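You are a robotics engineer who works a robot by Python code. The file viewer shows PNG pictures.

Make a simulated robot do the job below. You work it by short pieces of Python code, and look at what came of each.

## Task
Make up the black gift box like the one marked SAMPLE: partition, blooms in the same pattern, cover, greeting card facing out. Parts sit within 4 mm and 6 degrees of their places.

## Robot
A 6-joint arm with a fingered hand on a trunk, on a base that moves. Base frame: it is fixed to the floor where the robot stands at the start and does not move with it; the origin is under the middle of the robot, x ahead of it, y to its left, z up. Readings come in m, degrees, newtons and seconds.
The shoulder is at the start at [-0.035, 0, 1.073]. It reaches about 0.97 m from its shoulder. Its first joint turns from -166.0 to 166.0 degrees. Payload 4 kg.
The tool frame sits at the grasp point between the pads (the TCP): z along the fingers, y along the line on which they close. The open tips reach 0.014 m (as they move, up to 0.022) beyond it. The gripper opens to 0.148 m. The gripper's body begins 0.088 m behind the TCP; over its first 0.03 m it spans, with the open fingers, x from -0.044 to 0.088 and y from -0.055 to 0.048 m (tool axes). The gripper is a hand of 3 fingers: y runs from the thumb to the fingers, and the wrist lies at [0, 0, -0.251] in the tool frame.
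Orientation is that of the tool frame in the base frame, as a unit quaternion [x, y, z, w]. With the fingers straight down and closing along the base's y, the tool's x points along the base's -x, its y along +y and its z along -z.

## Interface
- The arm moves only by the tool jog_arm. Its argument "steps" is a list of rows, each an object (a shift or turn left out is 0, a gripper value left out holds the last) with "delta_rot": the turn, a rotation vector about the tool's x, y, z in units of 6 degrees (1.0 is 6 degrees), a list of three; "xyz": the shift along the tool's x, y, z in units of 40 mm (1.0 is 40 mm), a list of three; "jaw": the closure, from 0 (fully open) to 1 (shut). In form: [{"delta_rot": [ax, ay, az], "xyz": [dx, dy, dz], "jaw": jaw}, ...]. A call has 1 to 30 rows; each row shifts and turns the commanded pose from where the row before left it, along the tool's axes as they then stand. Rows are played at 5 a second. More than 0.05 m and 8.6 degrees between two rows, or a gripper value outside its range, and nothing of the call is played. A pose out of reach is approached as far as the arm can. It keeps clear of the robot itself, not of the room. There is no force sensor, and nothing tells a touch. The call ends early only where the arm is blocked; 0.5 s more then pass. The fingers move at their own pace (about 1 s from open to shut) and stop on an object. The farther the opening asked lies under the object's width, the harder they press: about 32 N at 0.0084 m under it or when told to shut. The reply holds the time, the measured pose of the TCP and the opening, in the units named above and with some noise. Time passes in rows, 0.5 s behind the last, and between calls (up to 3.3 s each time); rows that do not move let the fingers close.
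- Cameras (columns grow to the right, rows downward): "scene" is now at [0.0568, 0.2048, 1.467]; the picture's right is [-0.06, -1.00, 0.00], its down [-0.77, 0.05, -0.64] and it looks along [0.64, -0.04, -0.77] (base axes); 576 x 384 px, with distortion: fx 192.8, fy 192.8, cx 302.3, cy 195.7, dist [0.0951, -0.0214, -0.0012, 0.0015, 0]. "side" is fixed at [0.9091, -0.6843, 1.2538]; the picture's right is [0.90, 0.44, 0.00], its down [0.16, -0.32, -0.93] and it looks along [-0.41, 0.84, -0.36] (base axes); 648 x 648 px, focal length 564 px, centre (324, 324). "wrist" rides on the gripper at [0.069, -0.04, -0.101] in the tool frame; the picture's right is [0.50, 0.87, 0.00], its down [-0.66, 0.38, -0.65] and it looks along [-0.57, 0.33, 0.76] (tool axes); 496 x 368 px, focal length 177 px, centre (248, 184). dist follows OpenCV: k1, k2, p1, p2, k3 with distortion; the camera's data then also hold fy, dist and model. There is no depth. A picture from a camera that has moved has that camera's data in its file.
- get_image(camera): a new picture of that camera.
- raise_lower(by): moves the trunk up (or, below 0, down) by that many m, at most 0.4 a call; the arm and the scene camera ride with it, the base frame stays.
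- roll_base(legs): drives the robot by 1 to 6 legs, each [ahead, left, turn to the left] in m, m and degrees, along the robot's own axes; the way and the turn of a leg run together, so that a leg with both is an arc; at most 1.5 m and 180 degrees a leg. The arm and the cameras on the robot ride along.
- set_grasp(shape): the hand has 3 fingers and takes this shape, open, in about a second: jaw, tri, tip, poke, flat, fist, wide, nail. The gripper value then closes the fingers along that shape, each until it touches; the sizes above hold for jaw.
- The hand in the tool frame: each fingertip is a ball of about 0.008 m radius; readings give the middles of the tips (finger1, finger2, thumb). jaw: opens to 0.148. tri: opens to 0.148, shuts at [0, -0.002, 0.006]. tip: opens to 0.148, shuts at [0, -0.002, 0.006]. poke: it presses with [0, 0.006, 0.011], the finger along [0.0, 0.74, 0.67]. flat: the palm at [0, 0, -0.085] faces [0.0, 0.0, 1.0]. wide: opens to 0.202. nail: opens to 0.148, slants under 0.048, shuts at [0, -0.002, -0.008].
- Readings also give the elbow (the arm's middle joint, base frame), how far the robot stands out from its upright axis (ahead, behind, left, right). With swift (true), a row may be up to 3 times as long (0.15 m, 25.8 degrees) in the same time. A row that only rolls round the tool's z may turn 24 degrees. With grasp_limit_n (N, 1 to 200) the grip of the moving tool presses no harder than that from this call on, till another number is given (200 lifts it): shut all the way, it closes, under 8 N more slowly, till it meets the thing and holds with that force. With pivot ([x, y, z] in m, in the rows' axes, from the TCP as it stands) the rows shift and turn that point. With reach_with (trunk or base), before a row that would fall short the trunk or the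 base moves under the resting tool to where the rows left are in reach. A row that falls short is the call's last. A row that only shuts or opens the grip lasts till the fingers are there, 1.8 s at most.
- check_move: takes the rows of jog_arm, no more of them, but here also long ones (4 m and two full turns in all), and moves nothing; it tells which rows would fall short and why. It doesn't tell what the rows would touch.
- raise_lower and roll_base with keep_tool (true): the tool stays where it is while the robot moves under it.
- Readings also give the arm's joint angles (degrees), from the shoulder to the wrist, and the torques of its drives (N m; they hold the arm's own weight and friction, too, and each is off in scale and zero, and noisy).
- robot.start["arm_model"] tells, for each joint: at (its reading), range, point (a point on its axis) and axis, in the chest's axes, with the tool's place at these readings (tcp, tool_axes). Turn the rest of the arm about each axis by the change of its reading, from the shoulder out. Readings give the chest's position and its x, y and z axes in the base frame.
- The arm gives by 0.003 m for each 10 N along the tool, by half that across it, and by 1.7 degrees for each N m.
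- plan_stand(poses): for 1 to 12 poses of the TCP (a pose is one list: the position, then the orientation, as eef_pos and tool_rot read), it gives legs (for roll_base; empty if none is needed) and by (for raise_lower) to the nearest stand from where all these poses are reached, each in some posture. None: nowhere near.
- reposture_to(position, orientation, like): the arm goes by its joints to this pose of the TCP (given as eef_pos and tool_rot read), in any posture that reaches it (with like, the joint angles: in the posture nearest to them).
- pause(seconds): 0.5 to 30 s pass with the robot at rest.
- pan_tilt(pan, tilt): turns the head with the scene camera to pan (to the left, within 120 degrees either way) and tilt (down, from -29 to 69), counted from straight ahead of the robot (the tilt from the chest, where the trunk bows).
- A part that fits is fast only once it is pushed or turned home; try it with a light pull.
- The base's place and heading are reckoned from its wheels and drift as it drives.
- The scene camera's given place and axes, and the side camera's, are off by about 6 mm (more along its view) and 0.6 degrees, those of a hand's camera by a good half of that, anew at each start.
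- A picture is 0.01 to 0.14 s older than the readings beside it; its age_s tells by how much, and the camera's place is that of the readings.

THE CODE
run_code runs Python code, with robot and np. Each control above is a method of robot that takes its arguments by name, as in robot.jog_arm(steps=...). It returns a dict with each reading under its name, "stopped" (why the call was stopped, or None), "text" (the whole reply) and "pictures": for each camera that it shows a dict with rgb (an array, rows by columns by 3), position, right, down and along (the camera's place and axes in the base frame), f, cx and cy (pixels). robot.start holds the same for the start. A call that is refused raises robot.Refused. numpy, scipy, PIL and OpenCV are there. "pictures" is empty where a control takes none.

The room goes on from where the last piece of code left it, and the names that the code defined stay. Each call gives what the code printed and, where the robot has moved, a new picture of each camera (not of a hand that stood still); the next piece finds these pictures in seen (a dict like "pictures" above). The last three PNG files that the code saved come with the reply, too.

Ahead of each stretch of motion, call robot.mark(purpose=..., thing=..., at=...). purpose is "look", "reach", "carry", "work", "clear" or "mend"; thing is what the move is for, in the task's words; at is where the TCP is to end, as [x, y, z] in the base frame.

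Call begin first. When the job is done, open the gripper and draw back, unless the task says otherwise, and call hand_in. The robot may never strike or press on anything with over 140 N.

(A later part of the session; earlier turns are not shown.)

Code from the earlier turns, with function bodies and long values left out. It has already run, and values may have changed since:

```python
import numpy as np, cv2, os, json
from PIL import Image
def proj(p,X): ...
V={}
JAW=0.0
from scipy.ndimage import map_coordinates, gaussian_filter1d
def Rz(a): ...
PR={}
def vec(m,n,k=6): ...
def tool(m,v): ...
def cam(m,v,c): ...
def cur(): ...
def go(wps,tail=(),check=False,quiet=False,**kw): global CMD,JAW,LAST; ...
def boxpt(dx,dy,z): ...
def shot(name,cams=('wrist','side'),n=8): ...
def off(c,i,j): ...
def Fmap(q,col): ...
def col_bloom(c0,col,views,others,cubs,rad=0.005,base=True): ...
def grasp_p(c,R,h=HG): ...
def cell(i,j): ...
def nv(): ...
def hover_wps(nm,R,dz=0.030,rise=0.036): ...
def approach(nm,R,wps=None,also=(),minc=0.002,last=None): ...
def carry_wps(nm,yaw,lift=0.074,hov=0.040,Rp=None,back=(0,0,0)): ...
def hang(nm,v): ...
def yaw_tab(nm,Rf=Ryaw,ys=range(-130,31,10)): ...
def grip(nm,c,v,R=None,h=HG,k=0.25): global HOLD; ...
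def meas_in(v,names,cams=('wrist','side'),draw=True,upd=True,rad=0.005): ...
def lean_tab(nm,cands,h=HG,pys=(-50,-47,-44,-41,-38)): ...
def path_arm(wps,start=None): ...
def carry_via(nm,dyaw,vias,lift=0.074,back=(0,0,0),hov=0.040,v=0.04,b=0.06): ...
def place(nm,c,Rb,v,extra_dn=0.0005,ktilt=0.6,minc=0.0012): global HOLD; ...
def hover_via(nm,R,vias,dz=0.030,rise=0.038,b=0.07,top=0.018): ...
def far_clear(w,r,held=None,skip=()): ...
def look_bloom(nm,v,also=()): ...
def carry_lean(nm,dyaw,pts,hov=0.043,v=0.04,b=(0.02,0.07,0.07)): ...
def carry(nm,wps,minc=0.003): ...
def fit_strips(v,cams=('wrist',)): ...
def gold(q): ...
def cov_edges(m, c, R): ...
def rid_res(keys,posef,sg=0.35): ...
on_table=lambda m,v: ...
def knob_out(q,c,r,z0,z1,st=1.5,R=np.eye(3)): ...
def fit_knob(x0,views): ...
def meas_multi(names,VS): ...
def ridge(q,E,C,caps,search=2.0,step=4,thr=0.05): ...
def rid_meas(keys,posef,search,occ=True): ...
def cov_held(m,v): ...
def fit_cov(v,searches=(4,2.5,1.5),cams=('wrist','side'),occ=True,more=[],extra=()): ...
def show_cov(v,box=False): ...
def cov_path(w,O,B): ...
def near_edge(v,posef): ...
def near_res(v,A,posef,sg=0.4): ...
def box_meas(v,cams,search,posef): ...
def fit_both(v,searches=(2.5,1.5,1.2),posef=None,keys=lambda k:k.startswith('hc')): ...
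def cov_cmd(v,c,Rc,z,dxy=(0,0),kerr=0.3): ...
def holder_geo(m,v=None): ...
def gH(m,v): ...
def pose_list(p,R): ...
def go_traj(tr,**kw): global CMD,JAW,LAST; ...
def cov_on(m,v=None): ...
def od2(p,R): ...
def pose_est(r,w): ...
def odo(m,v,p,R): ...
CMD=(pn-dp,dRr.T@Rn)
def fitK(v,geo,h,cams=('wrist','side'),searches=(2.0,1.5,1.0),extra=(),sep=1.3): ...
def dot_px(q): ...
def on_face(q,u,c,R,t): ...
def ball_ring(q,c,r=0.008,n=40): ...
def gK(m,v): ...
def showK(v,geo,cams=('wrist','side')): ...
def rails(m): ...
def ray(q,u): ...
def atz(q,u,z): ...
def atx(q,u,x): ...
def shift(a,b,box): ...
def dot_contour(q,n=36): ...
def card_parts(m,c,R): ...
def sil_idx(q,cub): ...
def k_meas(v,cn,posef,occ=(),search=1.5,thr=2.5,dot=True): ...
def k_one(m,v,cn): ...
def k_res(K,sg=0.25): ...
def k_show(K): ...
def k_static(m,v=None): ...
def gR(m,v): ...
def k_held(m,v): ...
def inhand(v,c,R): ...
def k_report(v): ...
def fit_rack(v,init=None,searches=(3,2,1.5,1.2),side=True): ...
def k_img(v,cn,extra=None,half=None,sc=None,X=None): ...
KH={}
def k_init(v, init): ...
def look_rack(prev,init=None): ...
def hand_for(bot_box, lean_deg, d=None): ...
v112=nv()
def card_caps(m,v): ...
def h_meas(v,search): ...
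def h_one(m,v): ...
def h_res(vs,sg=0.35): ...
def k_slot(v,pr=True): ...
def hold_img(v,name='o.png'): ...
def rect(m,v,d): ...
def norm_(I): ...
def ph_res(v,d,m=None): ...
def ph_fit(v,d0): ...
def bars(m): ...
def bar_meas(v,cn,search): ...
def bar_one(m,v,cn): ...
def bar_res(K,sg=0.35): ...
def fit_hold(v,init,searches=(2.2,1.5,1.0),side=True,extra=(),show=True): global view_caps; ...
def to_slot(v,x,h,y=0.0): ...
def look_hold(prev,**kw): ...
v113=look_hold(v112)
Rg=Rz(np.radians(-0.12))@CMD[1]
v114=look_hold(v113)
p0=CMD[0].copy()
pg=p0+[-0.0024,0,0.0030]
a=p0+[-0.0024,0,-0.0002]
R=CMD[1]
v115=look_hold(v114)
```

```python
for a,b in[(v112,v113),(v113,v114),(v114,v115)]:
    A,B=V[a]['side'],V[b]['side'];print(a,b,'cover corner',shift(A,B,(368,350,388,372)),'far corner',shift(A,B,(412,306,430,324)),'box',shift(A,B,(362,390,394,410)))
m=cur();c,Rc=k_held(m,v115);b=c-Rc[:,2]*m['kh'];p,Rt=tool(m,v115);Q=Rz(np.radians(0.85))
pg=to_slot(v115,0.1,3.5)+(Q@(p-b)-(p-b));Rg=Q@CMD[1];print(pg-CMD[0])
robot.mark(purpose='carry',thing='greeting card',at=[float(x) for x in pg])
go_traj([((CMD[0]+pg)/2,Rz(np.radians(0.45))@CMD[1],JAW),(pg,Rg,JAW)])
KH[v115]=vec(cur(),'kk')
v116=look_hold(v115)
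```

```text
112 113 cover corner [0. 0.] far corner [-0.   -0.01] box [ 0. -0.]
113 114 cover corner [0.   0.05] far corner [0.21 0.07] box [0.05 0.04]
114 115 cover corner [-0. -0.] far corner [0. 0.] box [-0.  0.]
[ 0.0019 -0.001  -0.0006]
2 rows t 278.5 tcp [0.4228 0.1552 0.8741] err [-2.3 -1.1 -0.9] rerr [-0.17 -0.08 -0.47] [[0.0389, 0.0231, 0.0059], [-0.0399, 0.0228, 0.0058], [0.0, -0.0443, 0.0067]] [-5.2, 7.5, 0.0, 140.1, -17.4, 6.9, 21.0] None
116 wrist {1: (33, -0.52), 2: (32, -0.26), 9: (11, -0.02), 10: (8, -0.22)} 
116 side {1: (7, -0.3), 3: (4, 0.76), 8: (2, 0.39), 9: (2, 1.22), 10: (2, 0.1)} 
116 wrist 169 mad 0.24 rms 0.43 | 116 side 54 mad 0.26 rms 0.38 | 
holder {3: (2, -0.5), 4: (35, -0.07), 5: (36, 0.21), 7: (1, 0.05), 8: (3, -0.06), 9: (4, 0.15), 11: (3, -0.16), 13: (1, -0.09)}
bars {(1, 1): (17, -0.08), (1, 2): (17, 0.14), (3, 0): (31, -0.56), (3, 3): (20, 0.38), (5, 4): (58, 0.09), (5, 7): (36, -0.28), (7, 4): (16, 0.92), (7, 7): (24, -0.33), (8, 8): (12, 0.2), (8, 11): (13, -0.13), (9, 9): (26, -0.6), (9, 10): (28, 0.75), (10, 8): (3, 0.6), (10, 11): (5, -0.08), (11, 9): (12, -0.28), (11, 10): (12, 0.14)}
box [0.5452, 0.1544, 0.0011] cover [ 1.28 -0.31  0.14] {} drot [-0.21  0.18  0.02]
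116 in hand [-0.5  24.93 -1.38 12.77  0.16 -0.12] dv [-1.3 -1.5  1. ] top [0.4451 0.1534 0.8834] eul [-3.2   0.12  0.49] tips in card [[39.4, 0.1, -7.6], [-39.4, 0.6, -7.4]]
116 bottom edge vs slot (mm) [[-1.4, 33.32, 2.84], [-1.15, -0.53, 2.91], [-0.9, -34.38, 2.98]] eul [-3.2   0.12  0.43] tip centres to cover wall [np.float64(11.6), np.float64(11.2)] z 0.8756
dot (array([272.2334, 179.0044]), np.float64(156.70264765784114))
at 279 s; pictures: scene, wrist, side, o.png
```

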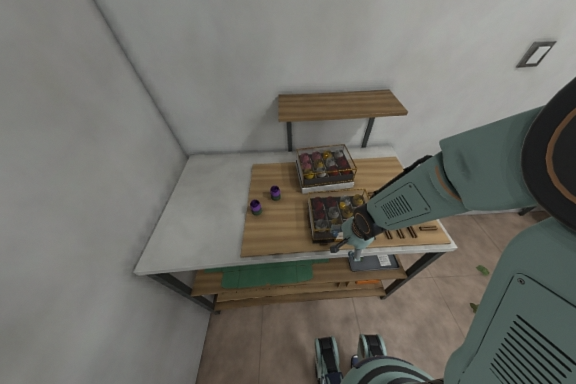

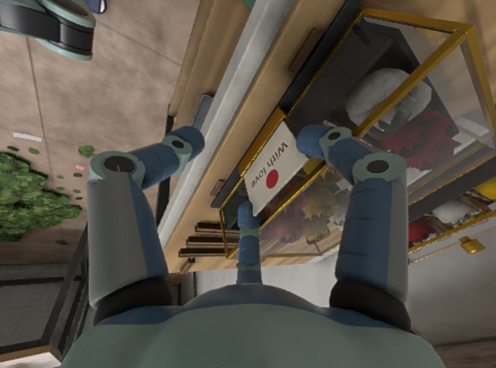

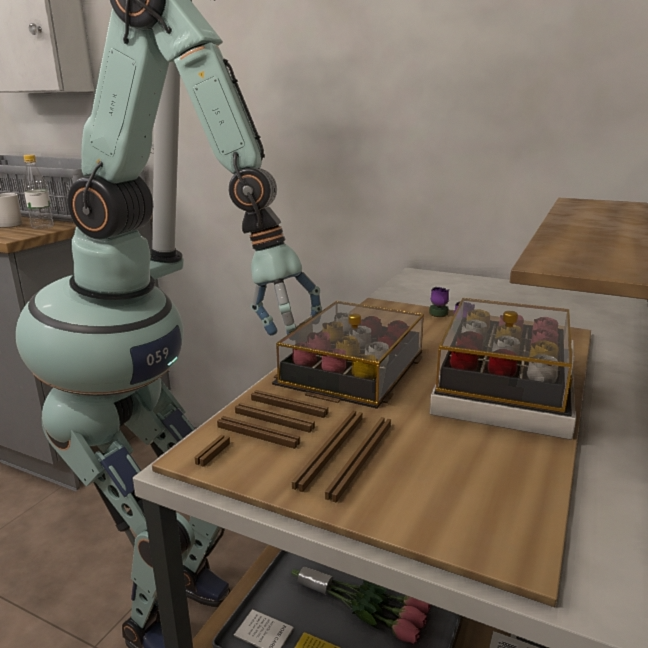

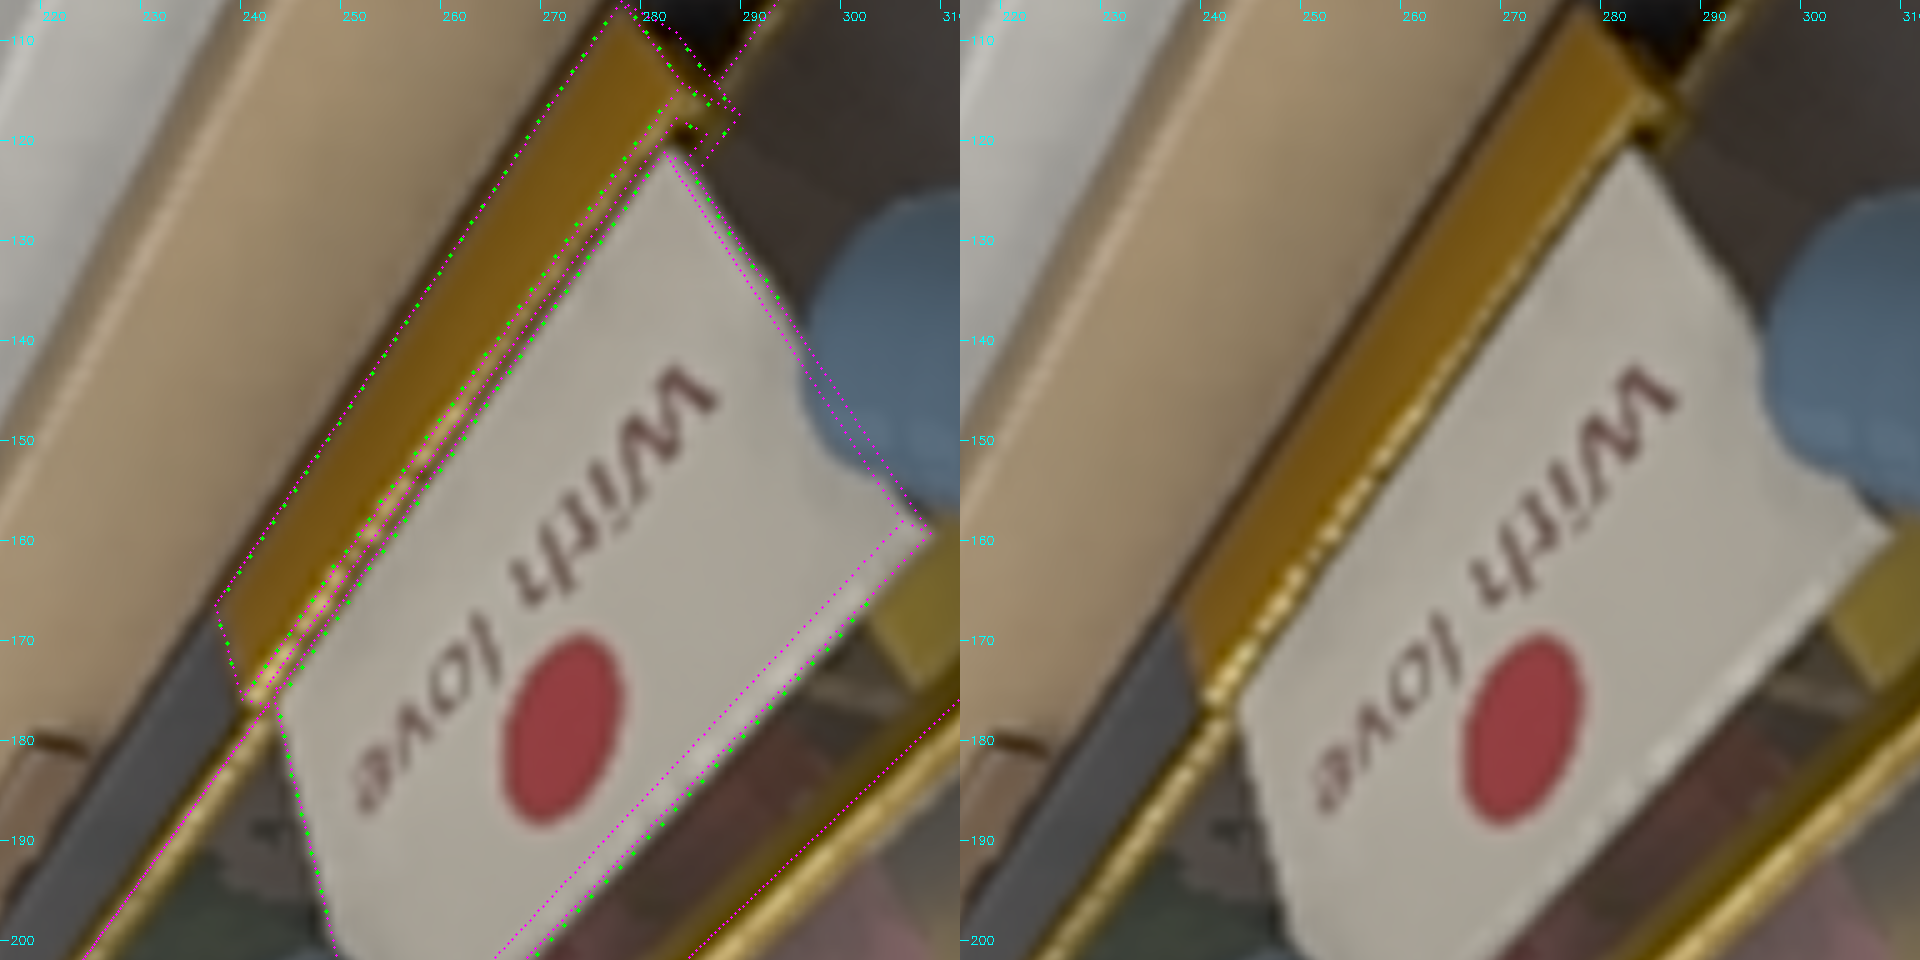

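```python
m=cur();c,Rc=k_held(m,v116);b=c-Rc[:,2]*m['kh'];p,Rt=tool(m,v116);Q=Rz(np.radians(-0.3))
p0=CMD[0].copy();Rg=Q@CMD[1];dy=0.0004+(Q@(p-b)-(p-b))[1]
pg=p0+[0.0008,dy,-0.0049]
robot.mark(purpose='carry',thing='greeting card',at=[float(x) for x in pg])
go_traj([(p0+[0.0006,dy,-0.0010],Rg,JAW),(p0+[0.0008,dy,-0.0022],Rg,JAW),(p0+[0.0008,dy,-0.0035],Rg,JAW),(pg,Rg,JAW)])
v117=look_hold(v116)
```

```text
4 rows t 279.7 tcp [0.4235 0.1551 0.8704] err [-2.4 -1.7  0.3] rerr [-0.24 -0.2  -0.2 ] [[0.0394, 0.0214, 0.0058], [-0.0387, 0.0233, 0.0067], [0.0, -0.0443, 0.0067]] [-5.2, 8.2, 0.0, 140.2, -19.9, 6.1, 23.6] None
117 wrist {1: (32, -0.62), 2: (30, -0.27), 9: (11, 0.1), 10: (7, -0.08)} 
117 side {3: (6, -0.71), 10: (1, 0.56)} 
117 wrist 150 mad 0.16 rms 0.35 | 117 side 53 mad 0.20 rms 0.36 | 
holder {3: (2, -0.42), 4: (35, 0.05), 5: (32, 0.08), 7: (1, -0.09), 8: (4, 0.1), 9: (4, 0.1), 11: (3, -0.02)}
bars {(1, 1): (16, -0.13), (1, 2): (16, 0.27), (3, 0): (27, -0.86), (3, 3): (11, 0.56), (5, 4): (52, 0.39), (5, 7): (45, -0.31), (7, 4): (16, 0.85), (7, 7): (25, -0.31), (8, 8): (10, 0.38), (8, 11): (12, -0.18), (9, 9): (27, -0.68), (9, 10): (30, 0.61), (10, 8): (2, 0.56), (10, 11): (3, 0.48), (11, 9): (9, -0.16), (11, 10): (10, 0.2)}
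box [0.5455, 0.1544, 0.0008] cover [ 1.17 -0.32  0.16] {} drot [-0.13  0.1   0.01]
117 in hand [-0.47 25.31 -2.22 13.37 -0.    0.2 ] dv [-0.8 -1.   0.8] top [0.4464 0.1538 0.8804] eul [-2.8   0.21  0.1 ] tips in card [[39.9, 2.1, -8.7], [-38.2, -0.2, -9.1]]
117 bottom edge vs slot (mm) [[-0.52, 33.52, -0.16], [-0.49, -0.33, -0.04], [-0.45, -34.18, 0.09]] eul [-2.8   0.21  0.06] tip centres to cover wall [np.float64(10.6), np.float64(10.2)] z 0.8717
dot (array([272.5807, 179.8367]), np.float64(163.00338294993236))
at 280 s; pictures: scene, wrist, side, o.png
```

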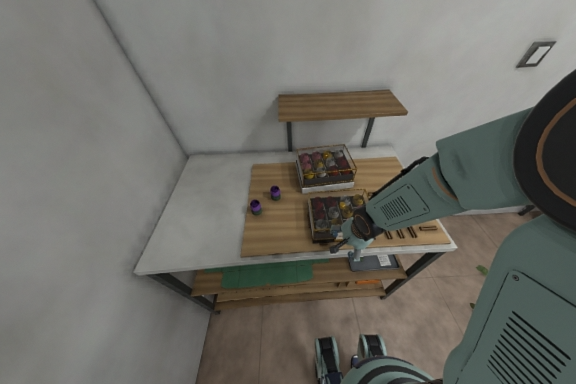

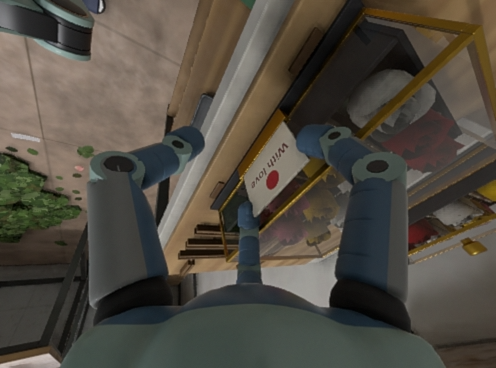

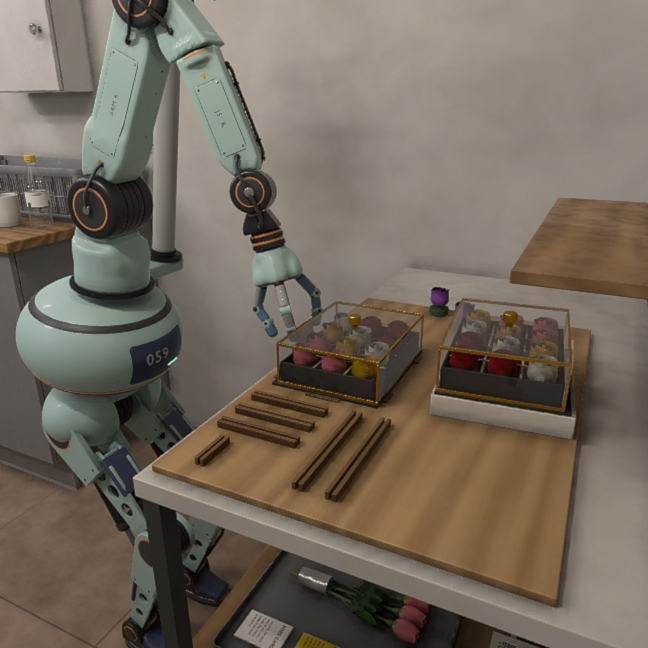

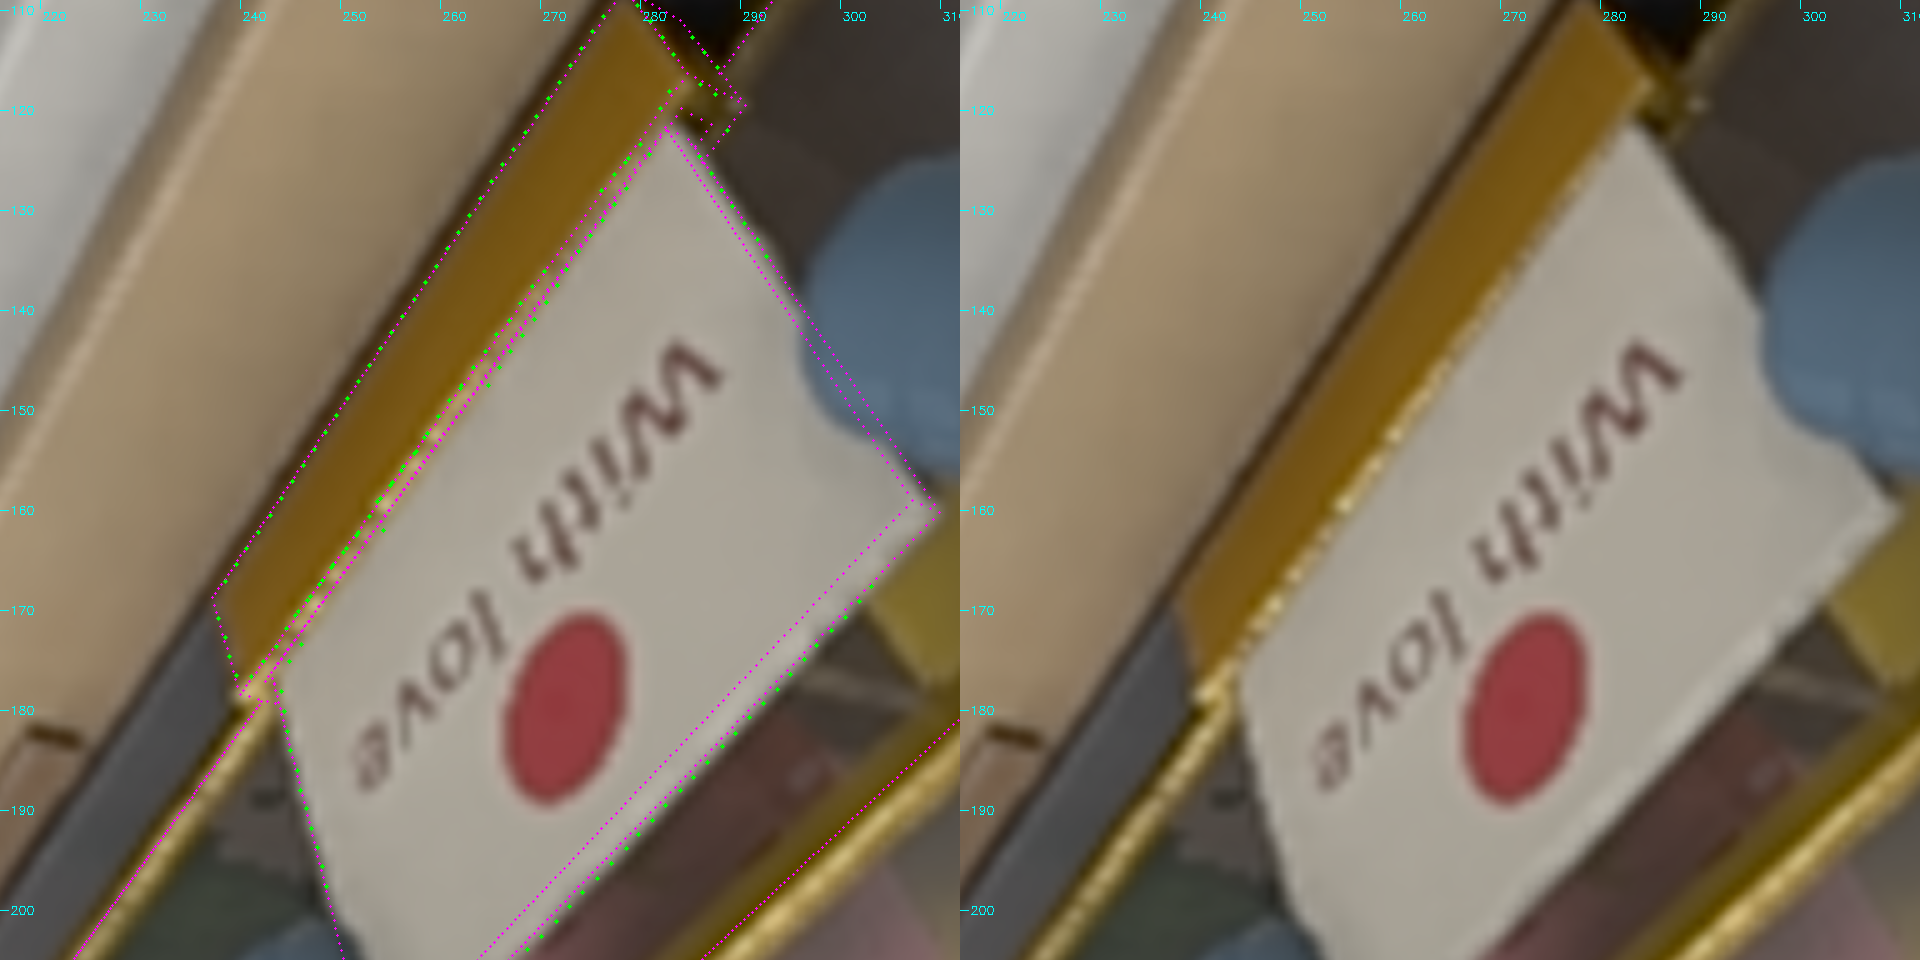

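```python
p0=CMD[0].copy();R=CMD[1];pg=p0+[0.0004,0,0.0014]
robot.mark(purpose='mend',thing='greeting card',at=[float(x) for x in pg])
go_traj([(p0+[0.0004,0,0.0005],R,JAW),(p0+[0.0004,0,0.0010],R,JAW),(pg,R,JAW)])
v118=look_hold(v117)
```

```text
3 rows t 280.5 tcp [0.4239 0.156  0.8711] err [-2.4 -0.8 -0.5] rerr [-0.09 -0.16 -0.22] [[0.0405, 0.022, 0.0059], [-0.039, 0.0225, 0.006], [0.0, -0.0443, 0.0067]] [-5.2, 8.1, 0.0, 140.1, -19.1, 6.3, 22.8] None
118 wrist {1: (32, -0.68), 2: (32, -0.37), 9: (11, 0.06), 10: (7, -0.1)} 
118 side {3: (6, -0.62), 8: (1, 0.73), 10: (1, 0.65)} 
118 wrist 158 mad 0.20 rms 0.43 | 118 side 53 mad 0.21 rms 0.34 | 
holder {3: (2, -0.39), 4: (35, 0.09), 5: (30, 0.12), 7: (1, -0.1), 8: (4, 0.05), 9: (4, 0.13), 11: (2, -0.22)}
bars {(1, 1): (16, -0.08), (1, 2): (16, 0.21), (3, 0): (28, -0.66), (3, 3): (7, 0.67), (5, 4): (58, 0.19), (5, 7): (30, 0.07), (7, 4): (13, 0.91), (7, 7): (25, -0.29), (8, 8): (10, 0.28), (8, 11): (14, 0.02), (9, 9): (29, -0.76), (9, 10): (31, 0.71), (10, 8): (3, 0.55), (10, 11): (3, 0.36), (11, 9): (9, -0.3), (11, 10): (11, 0.13)}
box [0.5455, 0.1544, 0.0006] cover [ 1.1  -0.33  0.19] {} drot [-0.21  0.13 -0.02]
118 in hand [-0.29 25.25 -1.58 13.73 -0.21  0.23] dv [-0.8 -2.1  0.9] top [0.4469 0.1537 0.8805] eul [-2.37  0.35 -0.  ] tips in card [[40.8, 1.6, -7.9], [-38.7, 0.7, -8.1]]
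118 bottom edge vs slot (mm) [[-0.39, 33.35, -0.23], [-0.41, -0.5, -0.02], [-0.43, -34.35, 0.18]] eul [-2.37  0.35 -0.04] tip centres to cover wall [np.float64(10.2), np.float64(9.9)] z 0.8724
dot (array([252.7651, 155.3569]), np.float64(296.8525519848772))
at 281 s; pictures: scene, wrist, side, o.png
```

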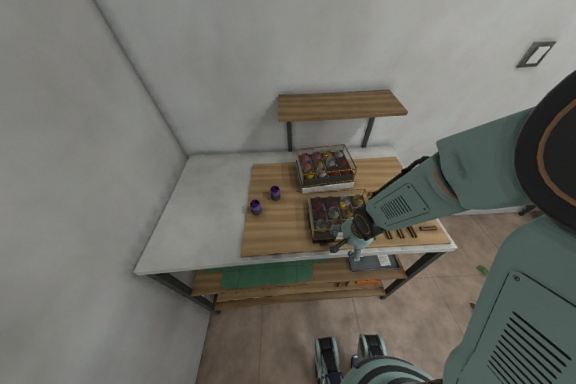

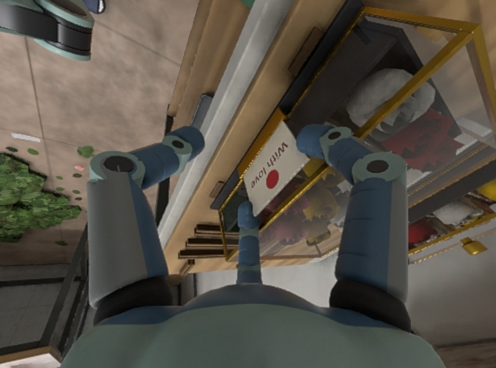

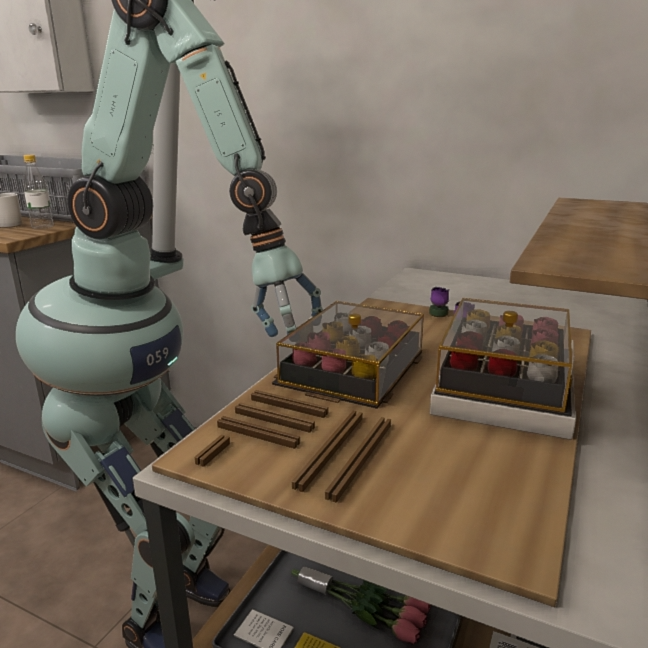

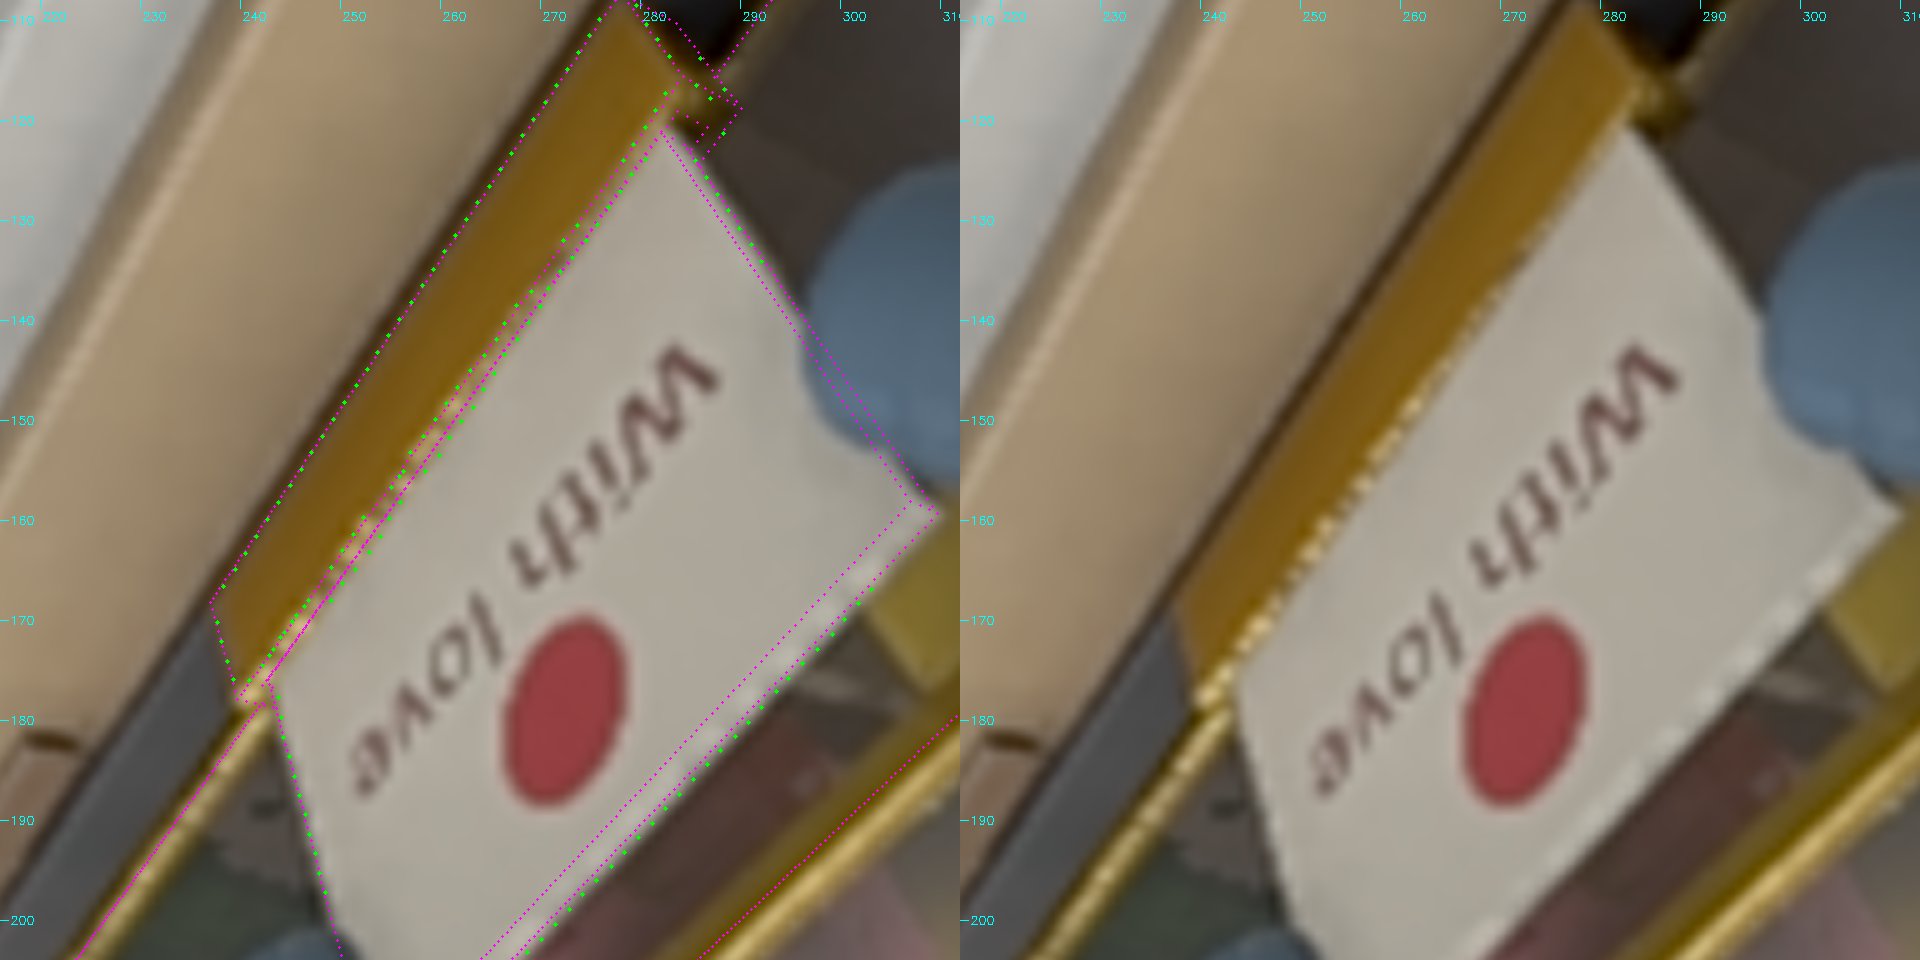

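```python
import matplotlib
matplotlib.use('Agg');import matplotlib.pyplot as plt
m=cur();xs=np.arange(-7,5,0.1);fig,ax=plt.subplots(2,3,figsize=(18,11))
for j,(y0,y1) in enumerate([(10,30),(-10,10),(-30,-10)]):
  for v in[v112,v113,v114,v115,v116,v117,v118]:
    q=cam(m,v,'wrist');P=[]
    for y in np.arange(y0,y1,0.5):
        X=np.array([boxpt(m['H_hx']+x*1e-3,y*1e-3,m['H_hz']) for x in(xs[0],xs[-1])]);X=X[0]+np.linspace(0,1,len(xs))[:,None]*(X[1]-X[0]);u=proj(q,X)-0.5
        P.append([map_coordinates(q['rgb'][...,c],[u[:,1],u[:,0]],order=3) for c in(0,2)])
    P=np.mean(P,0);sc_=P[1][-8:].mean();ax[0,j].plot(xs,P[0]/sc_,label=v);ax[1,j].plot(xs,P[1]/sc_,label=v)
  for a in ax[:,j]:
    a.grid();a.legend();[a.axvline(x,c='k',lw=0.6) for x in(-3.38,-1.76,1.76)]
plt.tight_layout();plt.savefig('o.png')
```

```text
Traceback (most recent call last):
  File "code188", line 2, in <module>
    import matplotlib
ModuleNotFoundError: No module named 'matplotlib'
at 281 s; pictures: none, as the robot has not moved
```

```python
m=cur();xs=np.arange(-7,5,0.1)
def profs(vs,name='o.png'):
    m=cur();im=np.full((1000,1800,3),255,np.uint8);cols=[(0,0,0),(255,0,0),(0,160,0),(0,0,255),(200,0,200),(255,140,0),(0,180,180),(120,120,120)]
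    for j,(y0,y1) in enumerate([(10,30),(-10,10),(-30,-10)]):
        for r in(0,1):
            for x in range(-7,5): X=int(j*600+(x+7)*49+5);cv2.line(im,(X,r*500+10),(X,r*500+490),(225,225,225),1);cv2.putText(im,str(x),(X,r*500+495),0,0.45,(0,0,0),1)
            for x in(-3.38,-1.76,1.76): X=int(j*600+(x+7)*49+5);cv2.line(im,(X,r*500+10),(X,r*500+480),(90,90,90),1)
        for k,v in enumerate(vs):
            q=cam(m,v,'wrist');P=[]
            for y in np.arange(y0,y1,0.5):
                X=np.array([boxpt(m['H_hx']+x*1e-3,y*1e-3,m['H_hz']) for x in(xs[0],xs[-1])]);X=X[0]+np.linspace(0,1,len(xs))[:,None]*(X[1]-X[0]);u=proj(q,X)-0.5
                x0,y0_=np.floor(u.min(0)).astype(int)-6;sub=q['rgb'][y0_:y0_+30,x0:x0+30]
                P.append([map_coordinates(sub[...,c],[u[:,1]-y0_,u[:,0]-x0],order=3) for c in(0,2)])
            P=np.mean(P,0);sc_=P[1][-8:].mean()
            for r in(0,1): cv2.polylines(im,[np.c_[j*600+(xs+7)*49+5,r*500+480-P[r]/sc_*300].astype(np.int32)],False,cols[k],2,cv2.LINE_AA)
            cv2.putText(im,v,(j*600+10,30+k*18),0,0.55,cols[k],2)
    Image.fromarray(im).save(name)
profs([v112,v113,v114,v115,v116,v117,v118])
```

```text
at 281 s; pictures: o.png
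```

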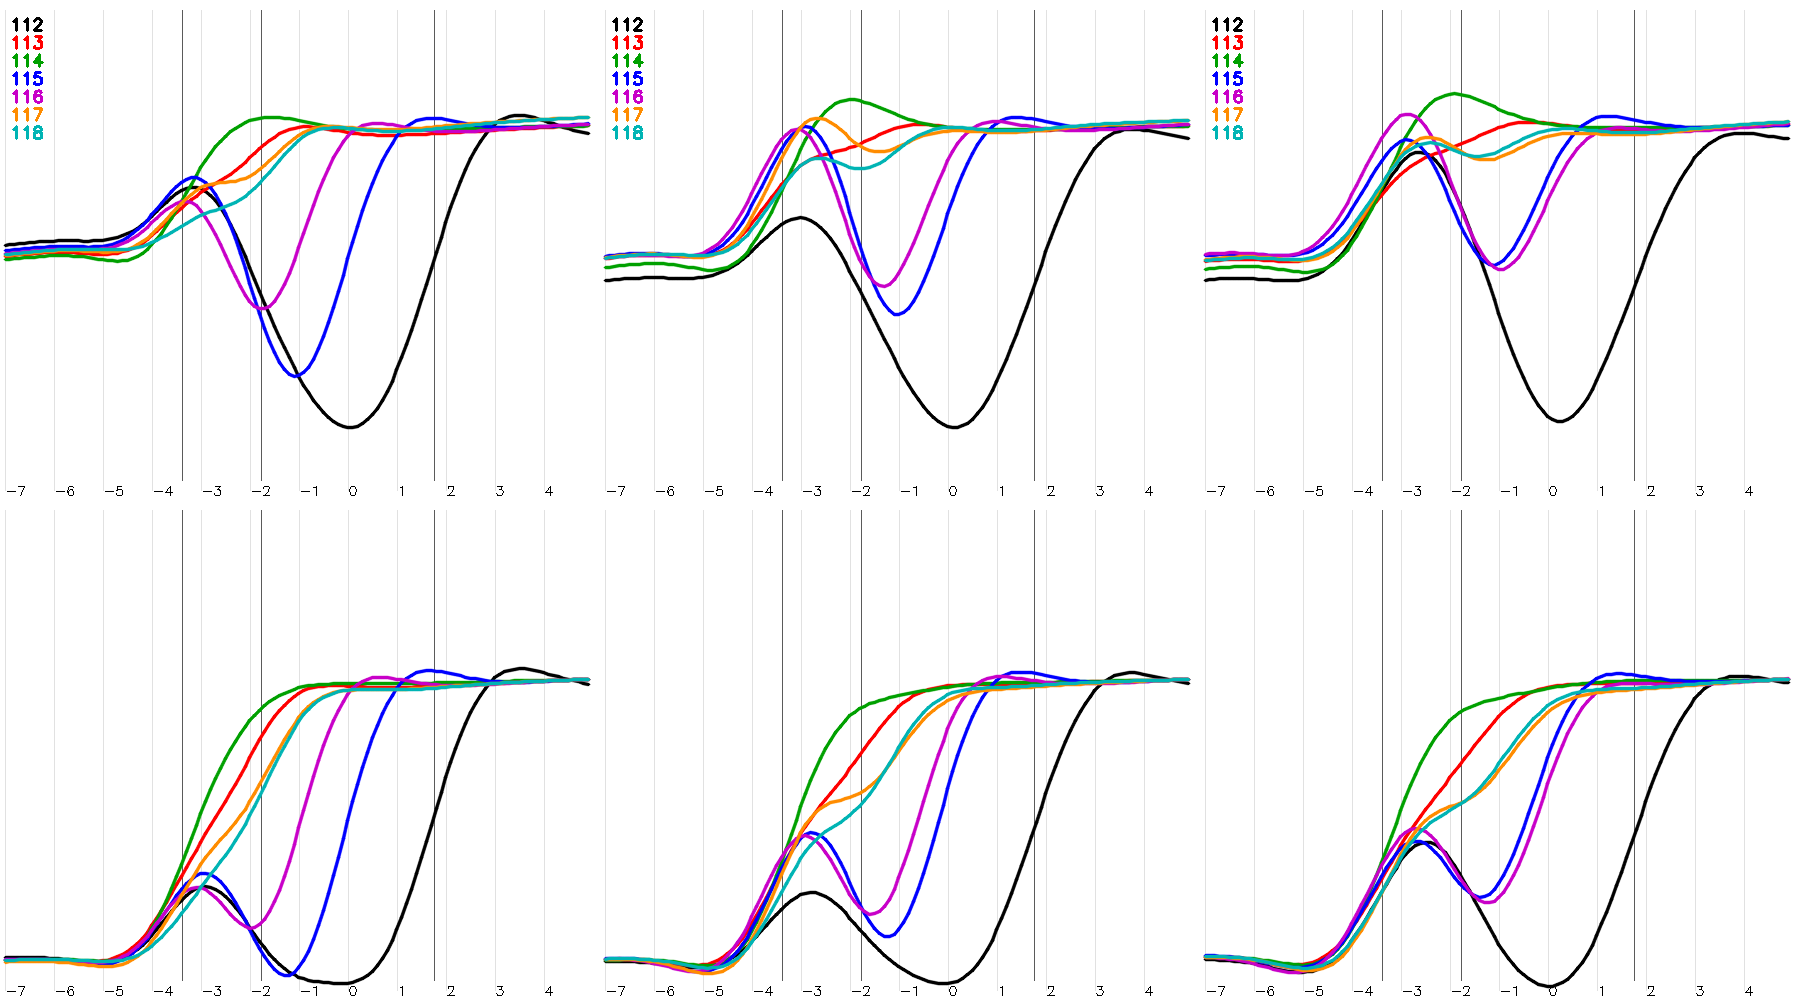

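```python
p0=CMD[0].copy();R=CMD[1];pg=p0+[-0.0001,0.0002,0.0011]
robot.mark(purpose='mend',thing='greeting card',at=[float(x) for x in pg])
go_traj([((p0+pg)/2,R,JAW),(pg,R,JAW)])
v119=look_hold(v118);profs([v112,v116,v117,v118,v119],'o2.png')
```

```text
2 rows t 281.4 tcp [0.4239 0.1559 0.8716] err [-2.3 -1.1 -1. ] rerr [-0.21 -0.1  -0.3 ] [[0.0394, 0.0222, 0.0058], [-0.039, 0.0225, 0.006], [0.0, -0.0443, 0.0067]] [-5.3, 8.1, 0.0, 139.9, -18.8, 6.6, 22.6] None
119 wrist {1: (32, -0.69), 2: (32, -0.35), 9: (11, 0.08), 10: (8, 0.02)} 
119 side {3: (6, -0.69), 8: (1, 0.58), 10: (1, 0.31)} 
119 wrist 172 mad 0.20 rms 0.42 | 119 side 54 mad 0.19 rms 0.33 | 
holder {3: (2, -0.53), 4: (35, -0.04), 5: (37, 0.22), 7: (1, -0.13), 8: (3, -0.01), 9: (4, 0.11), 11: (4, -0.01), 13: (1, 0.18)}
bars {(1, 1): (16, -0.17), (1, 2): (15, 0.26), (3, 0): (29, -0.72), (3, 3): (15, 0.57), (5, 4): (54, 0.28), (5, 7): (44, -0.38), (7, 4): (17, 0.9), (7, 7): (25, -0.38), (8, 8): (9, 0.37), (8, 11): (14, -0.02), (9, 9): (31, -0.64), (9, 10): (28, 0.66), (10, 8): (4, 0.65), (10, 11): (4, 0.21), (11, 9): (11, -0.25), (11, 10): (11, 0.14)}
box [0.5455, 0.1544, 0.0002] cover [ 1.42 -0.28  0.06] {} drot [-0.15  0.08 -0.01]
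119 in hand [-0.69 24.65 -1.22 13.16  0.22  0.31] dv [-0.3 -1.6  1. ] top [0.447  0.1538 0.8806] eul [-2.92 -0.04 -0.09] tips in card [[40.1, 1.0, -7.6], [-38.3, 0.3, -7.4]]
119 bottom edge vs slot (mm) [[0.21, 33.65, 0.14], [0.15, -0.2, 0.12], [0.09, -34.05, 0.1]] eul [-2.92 -0.04 -0.1 ] tip centres to cover wall [np.float64(9.9), np.float64(9.7)] z 0.873
dot (array([251.9987, 155.2627]), np.float64(304.06220019187725))
at 281 s; pictures: scene, wrist, side, o.png, o2.png
```

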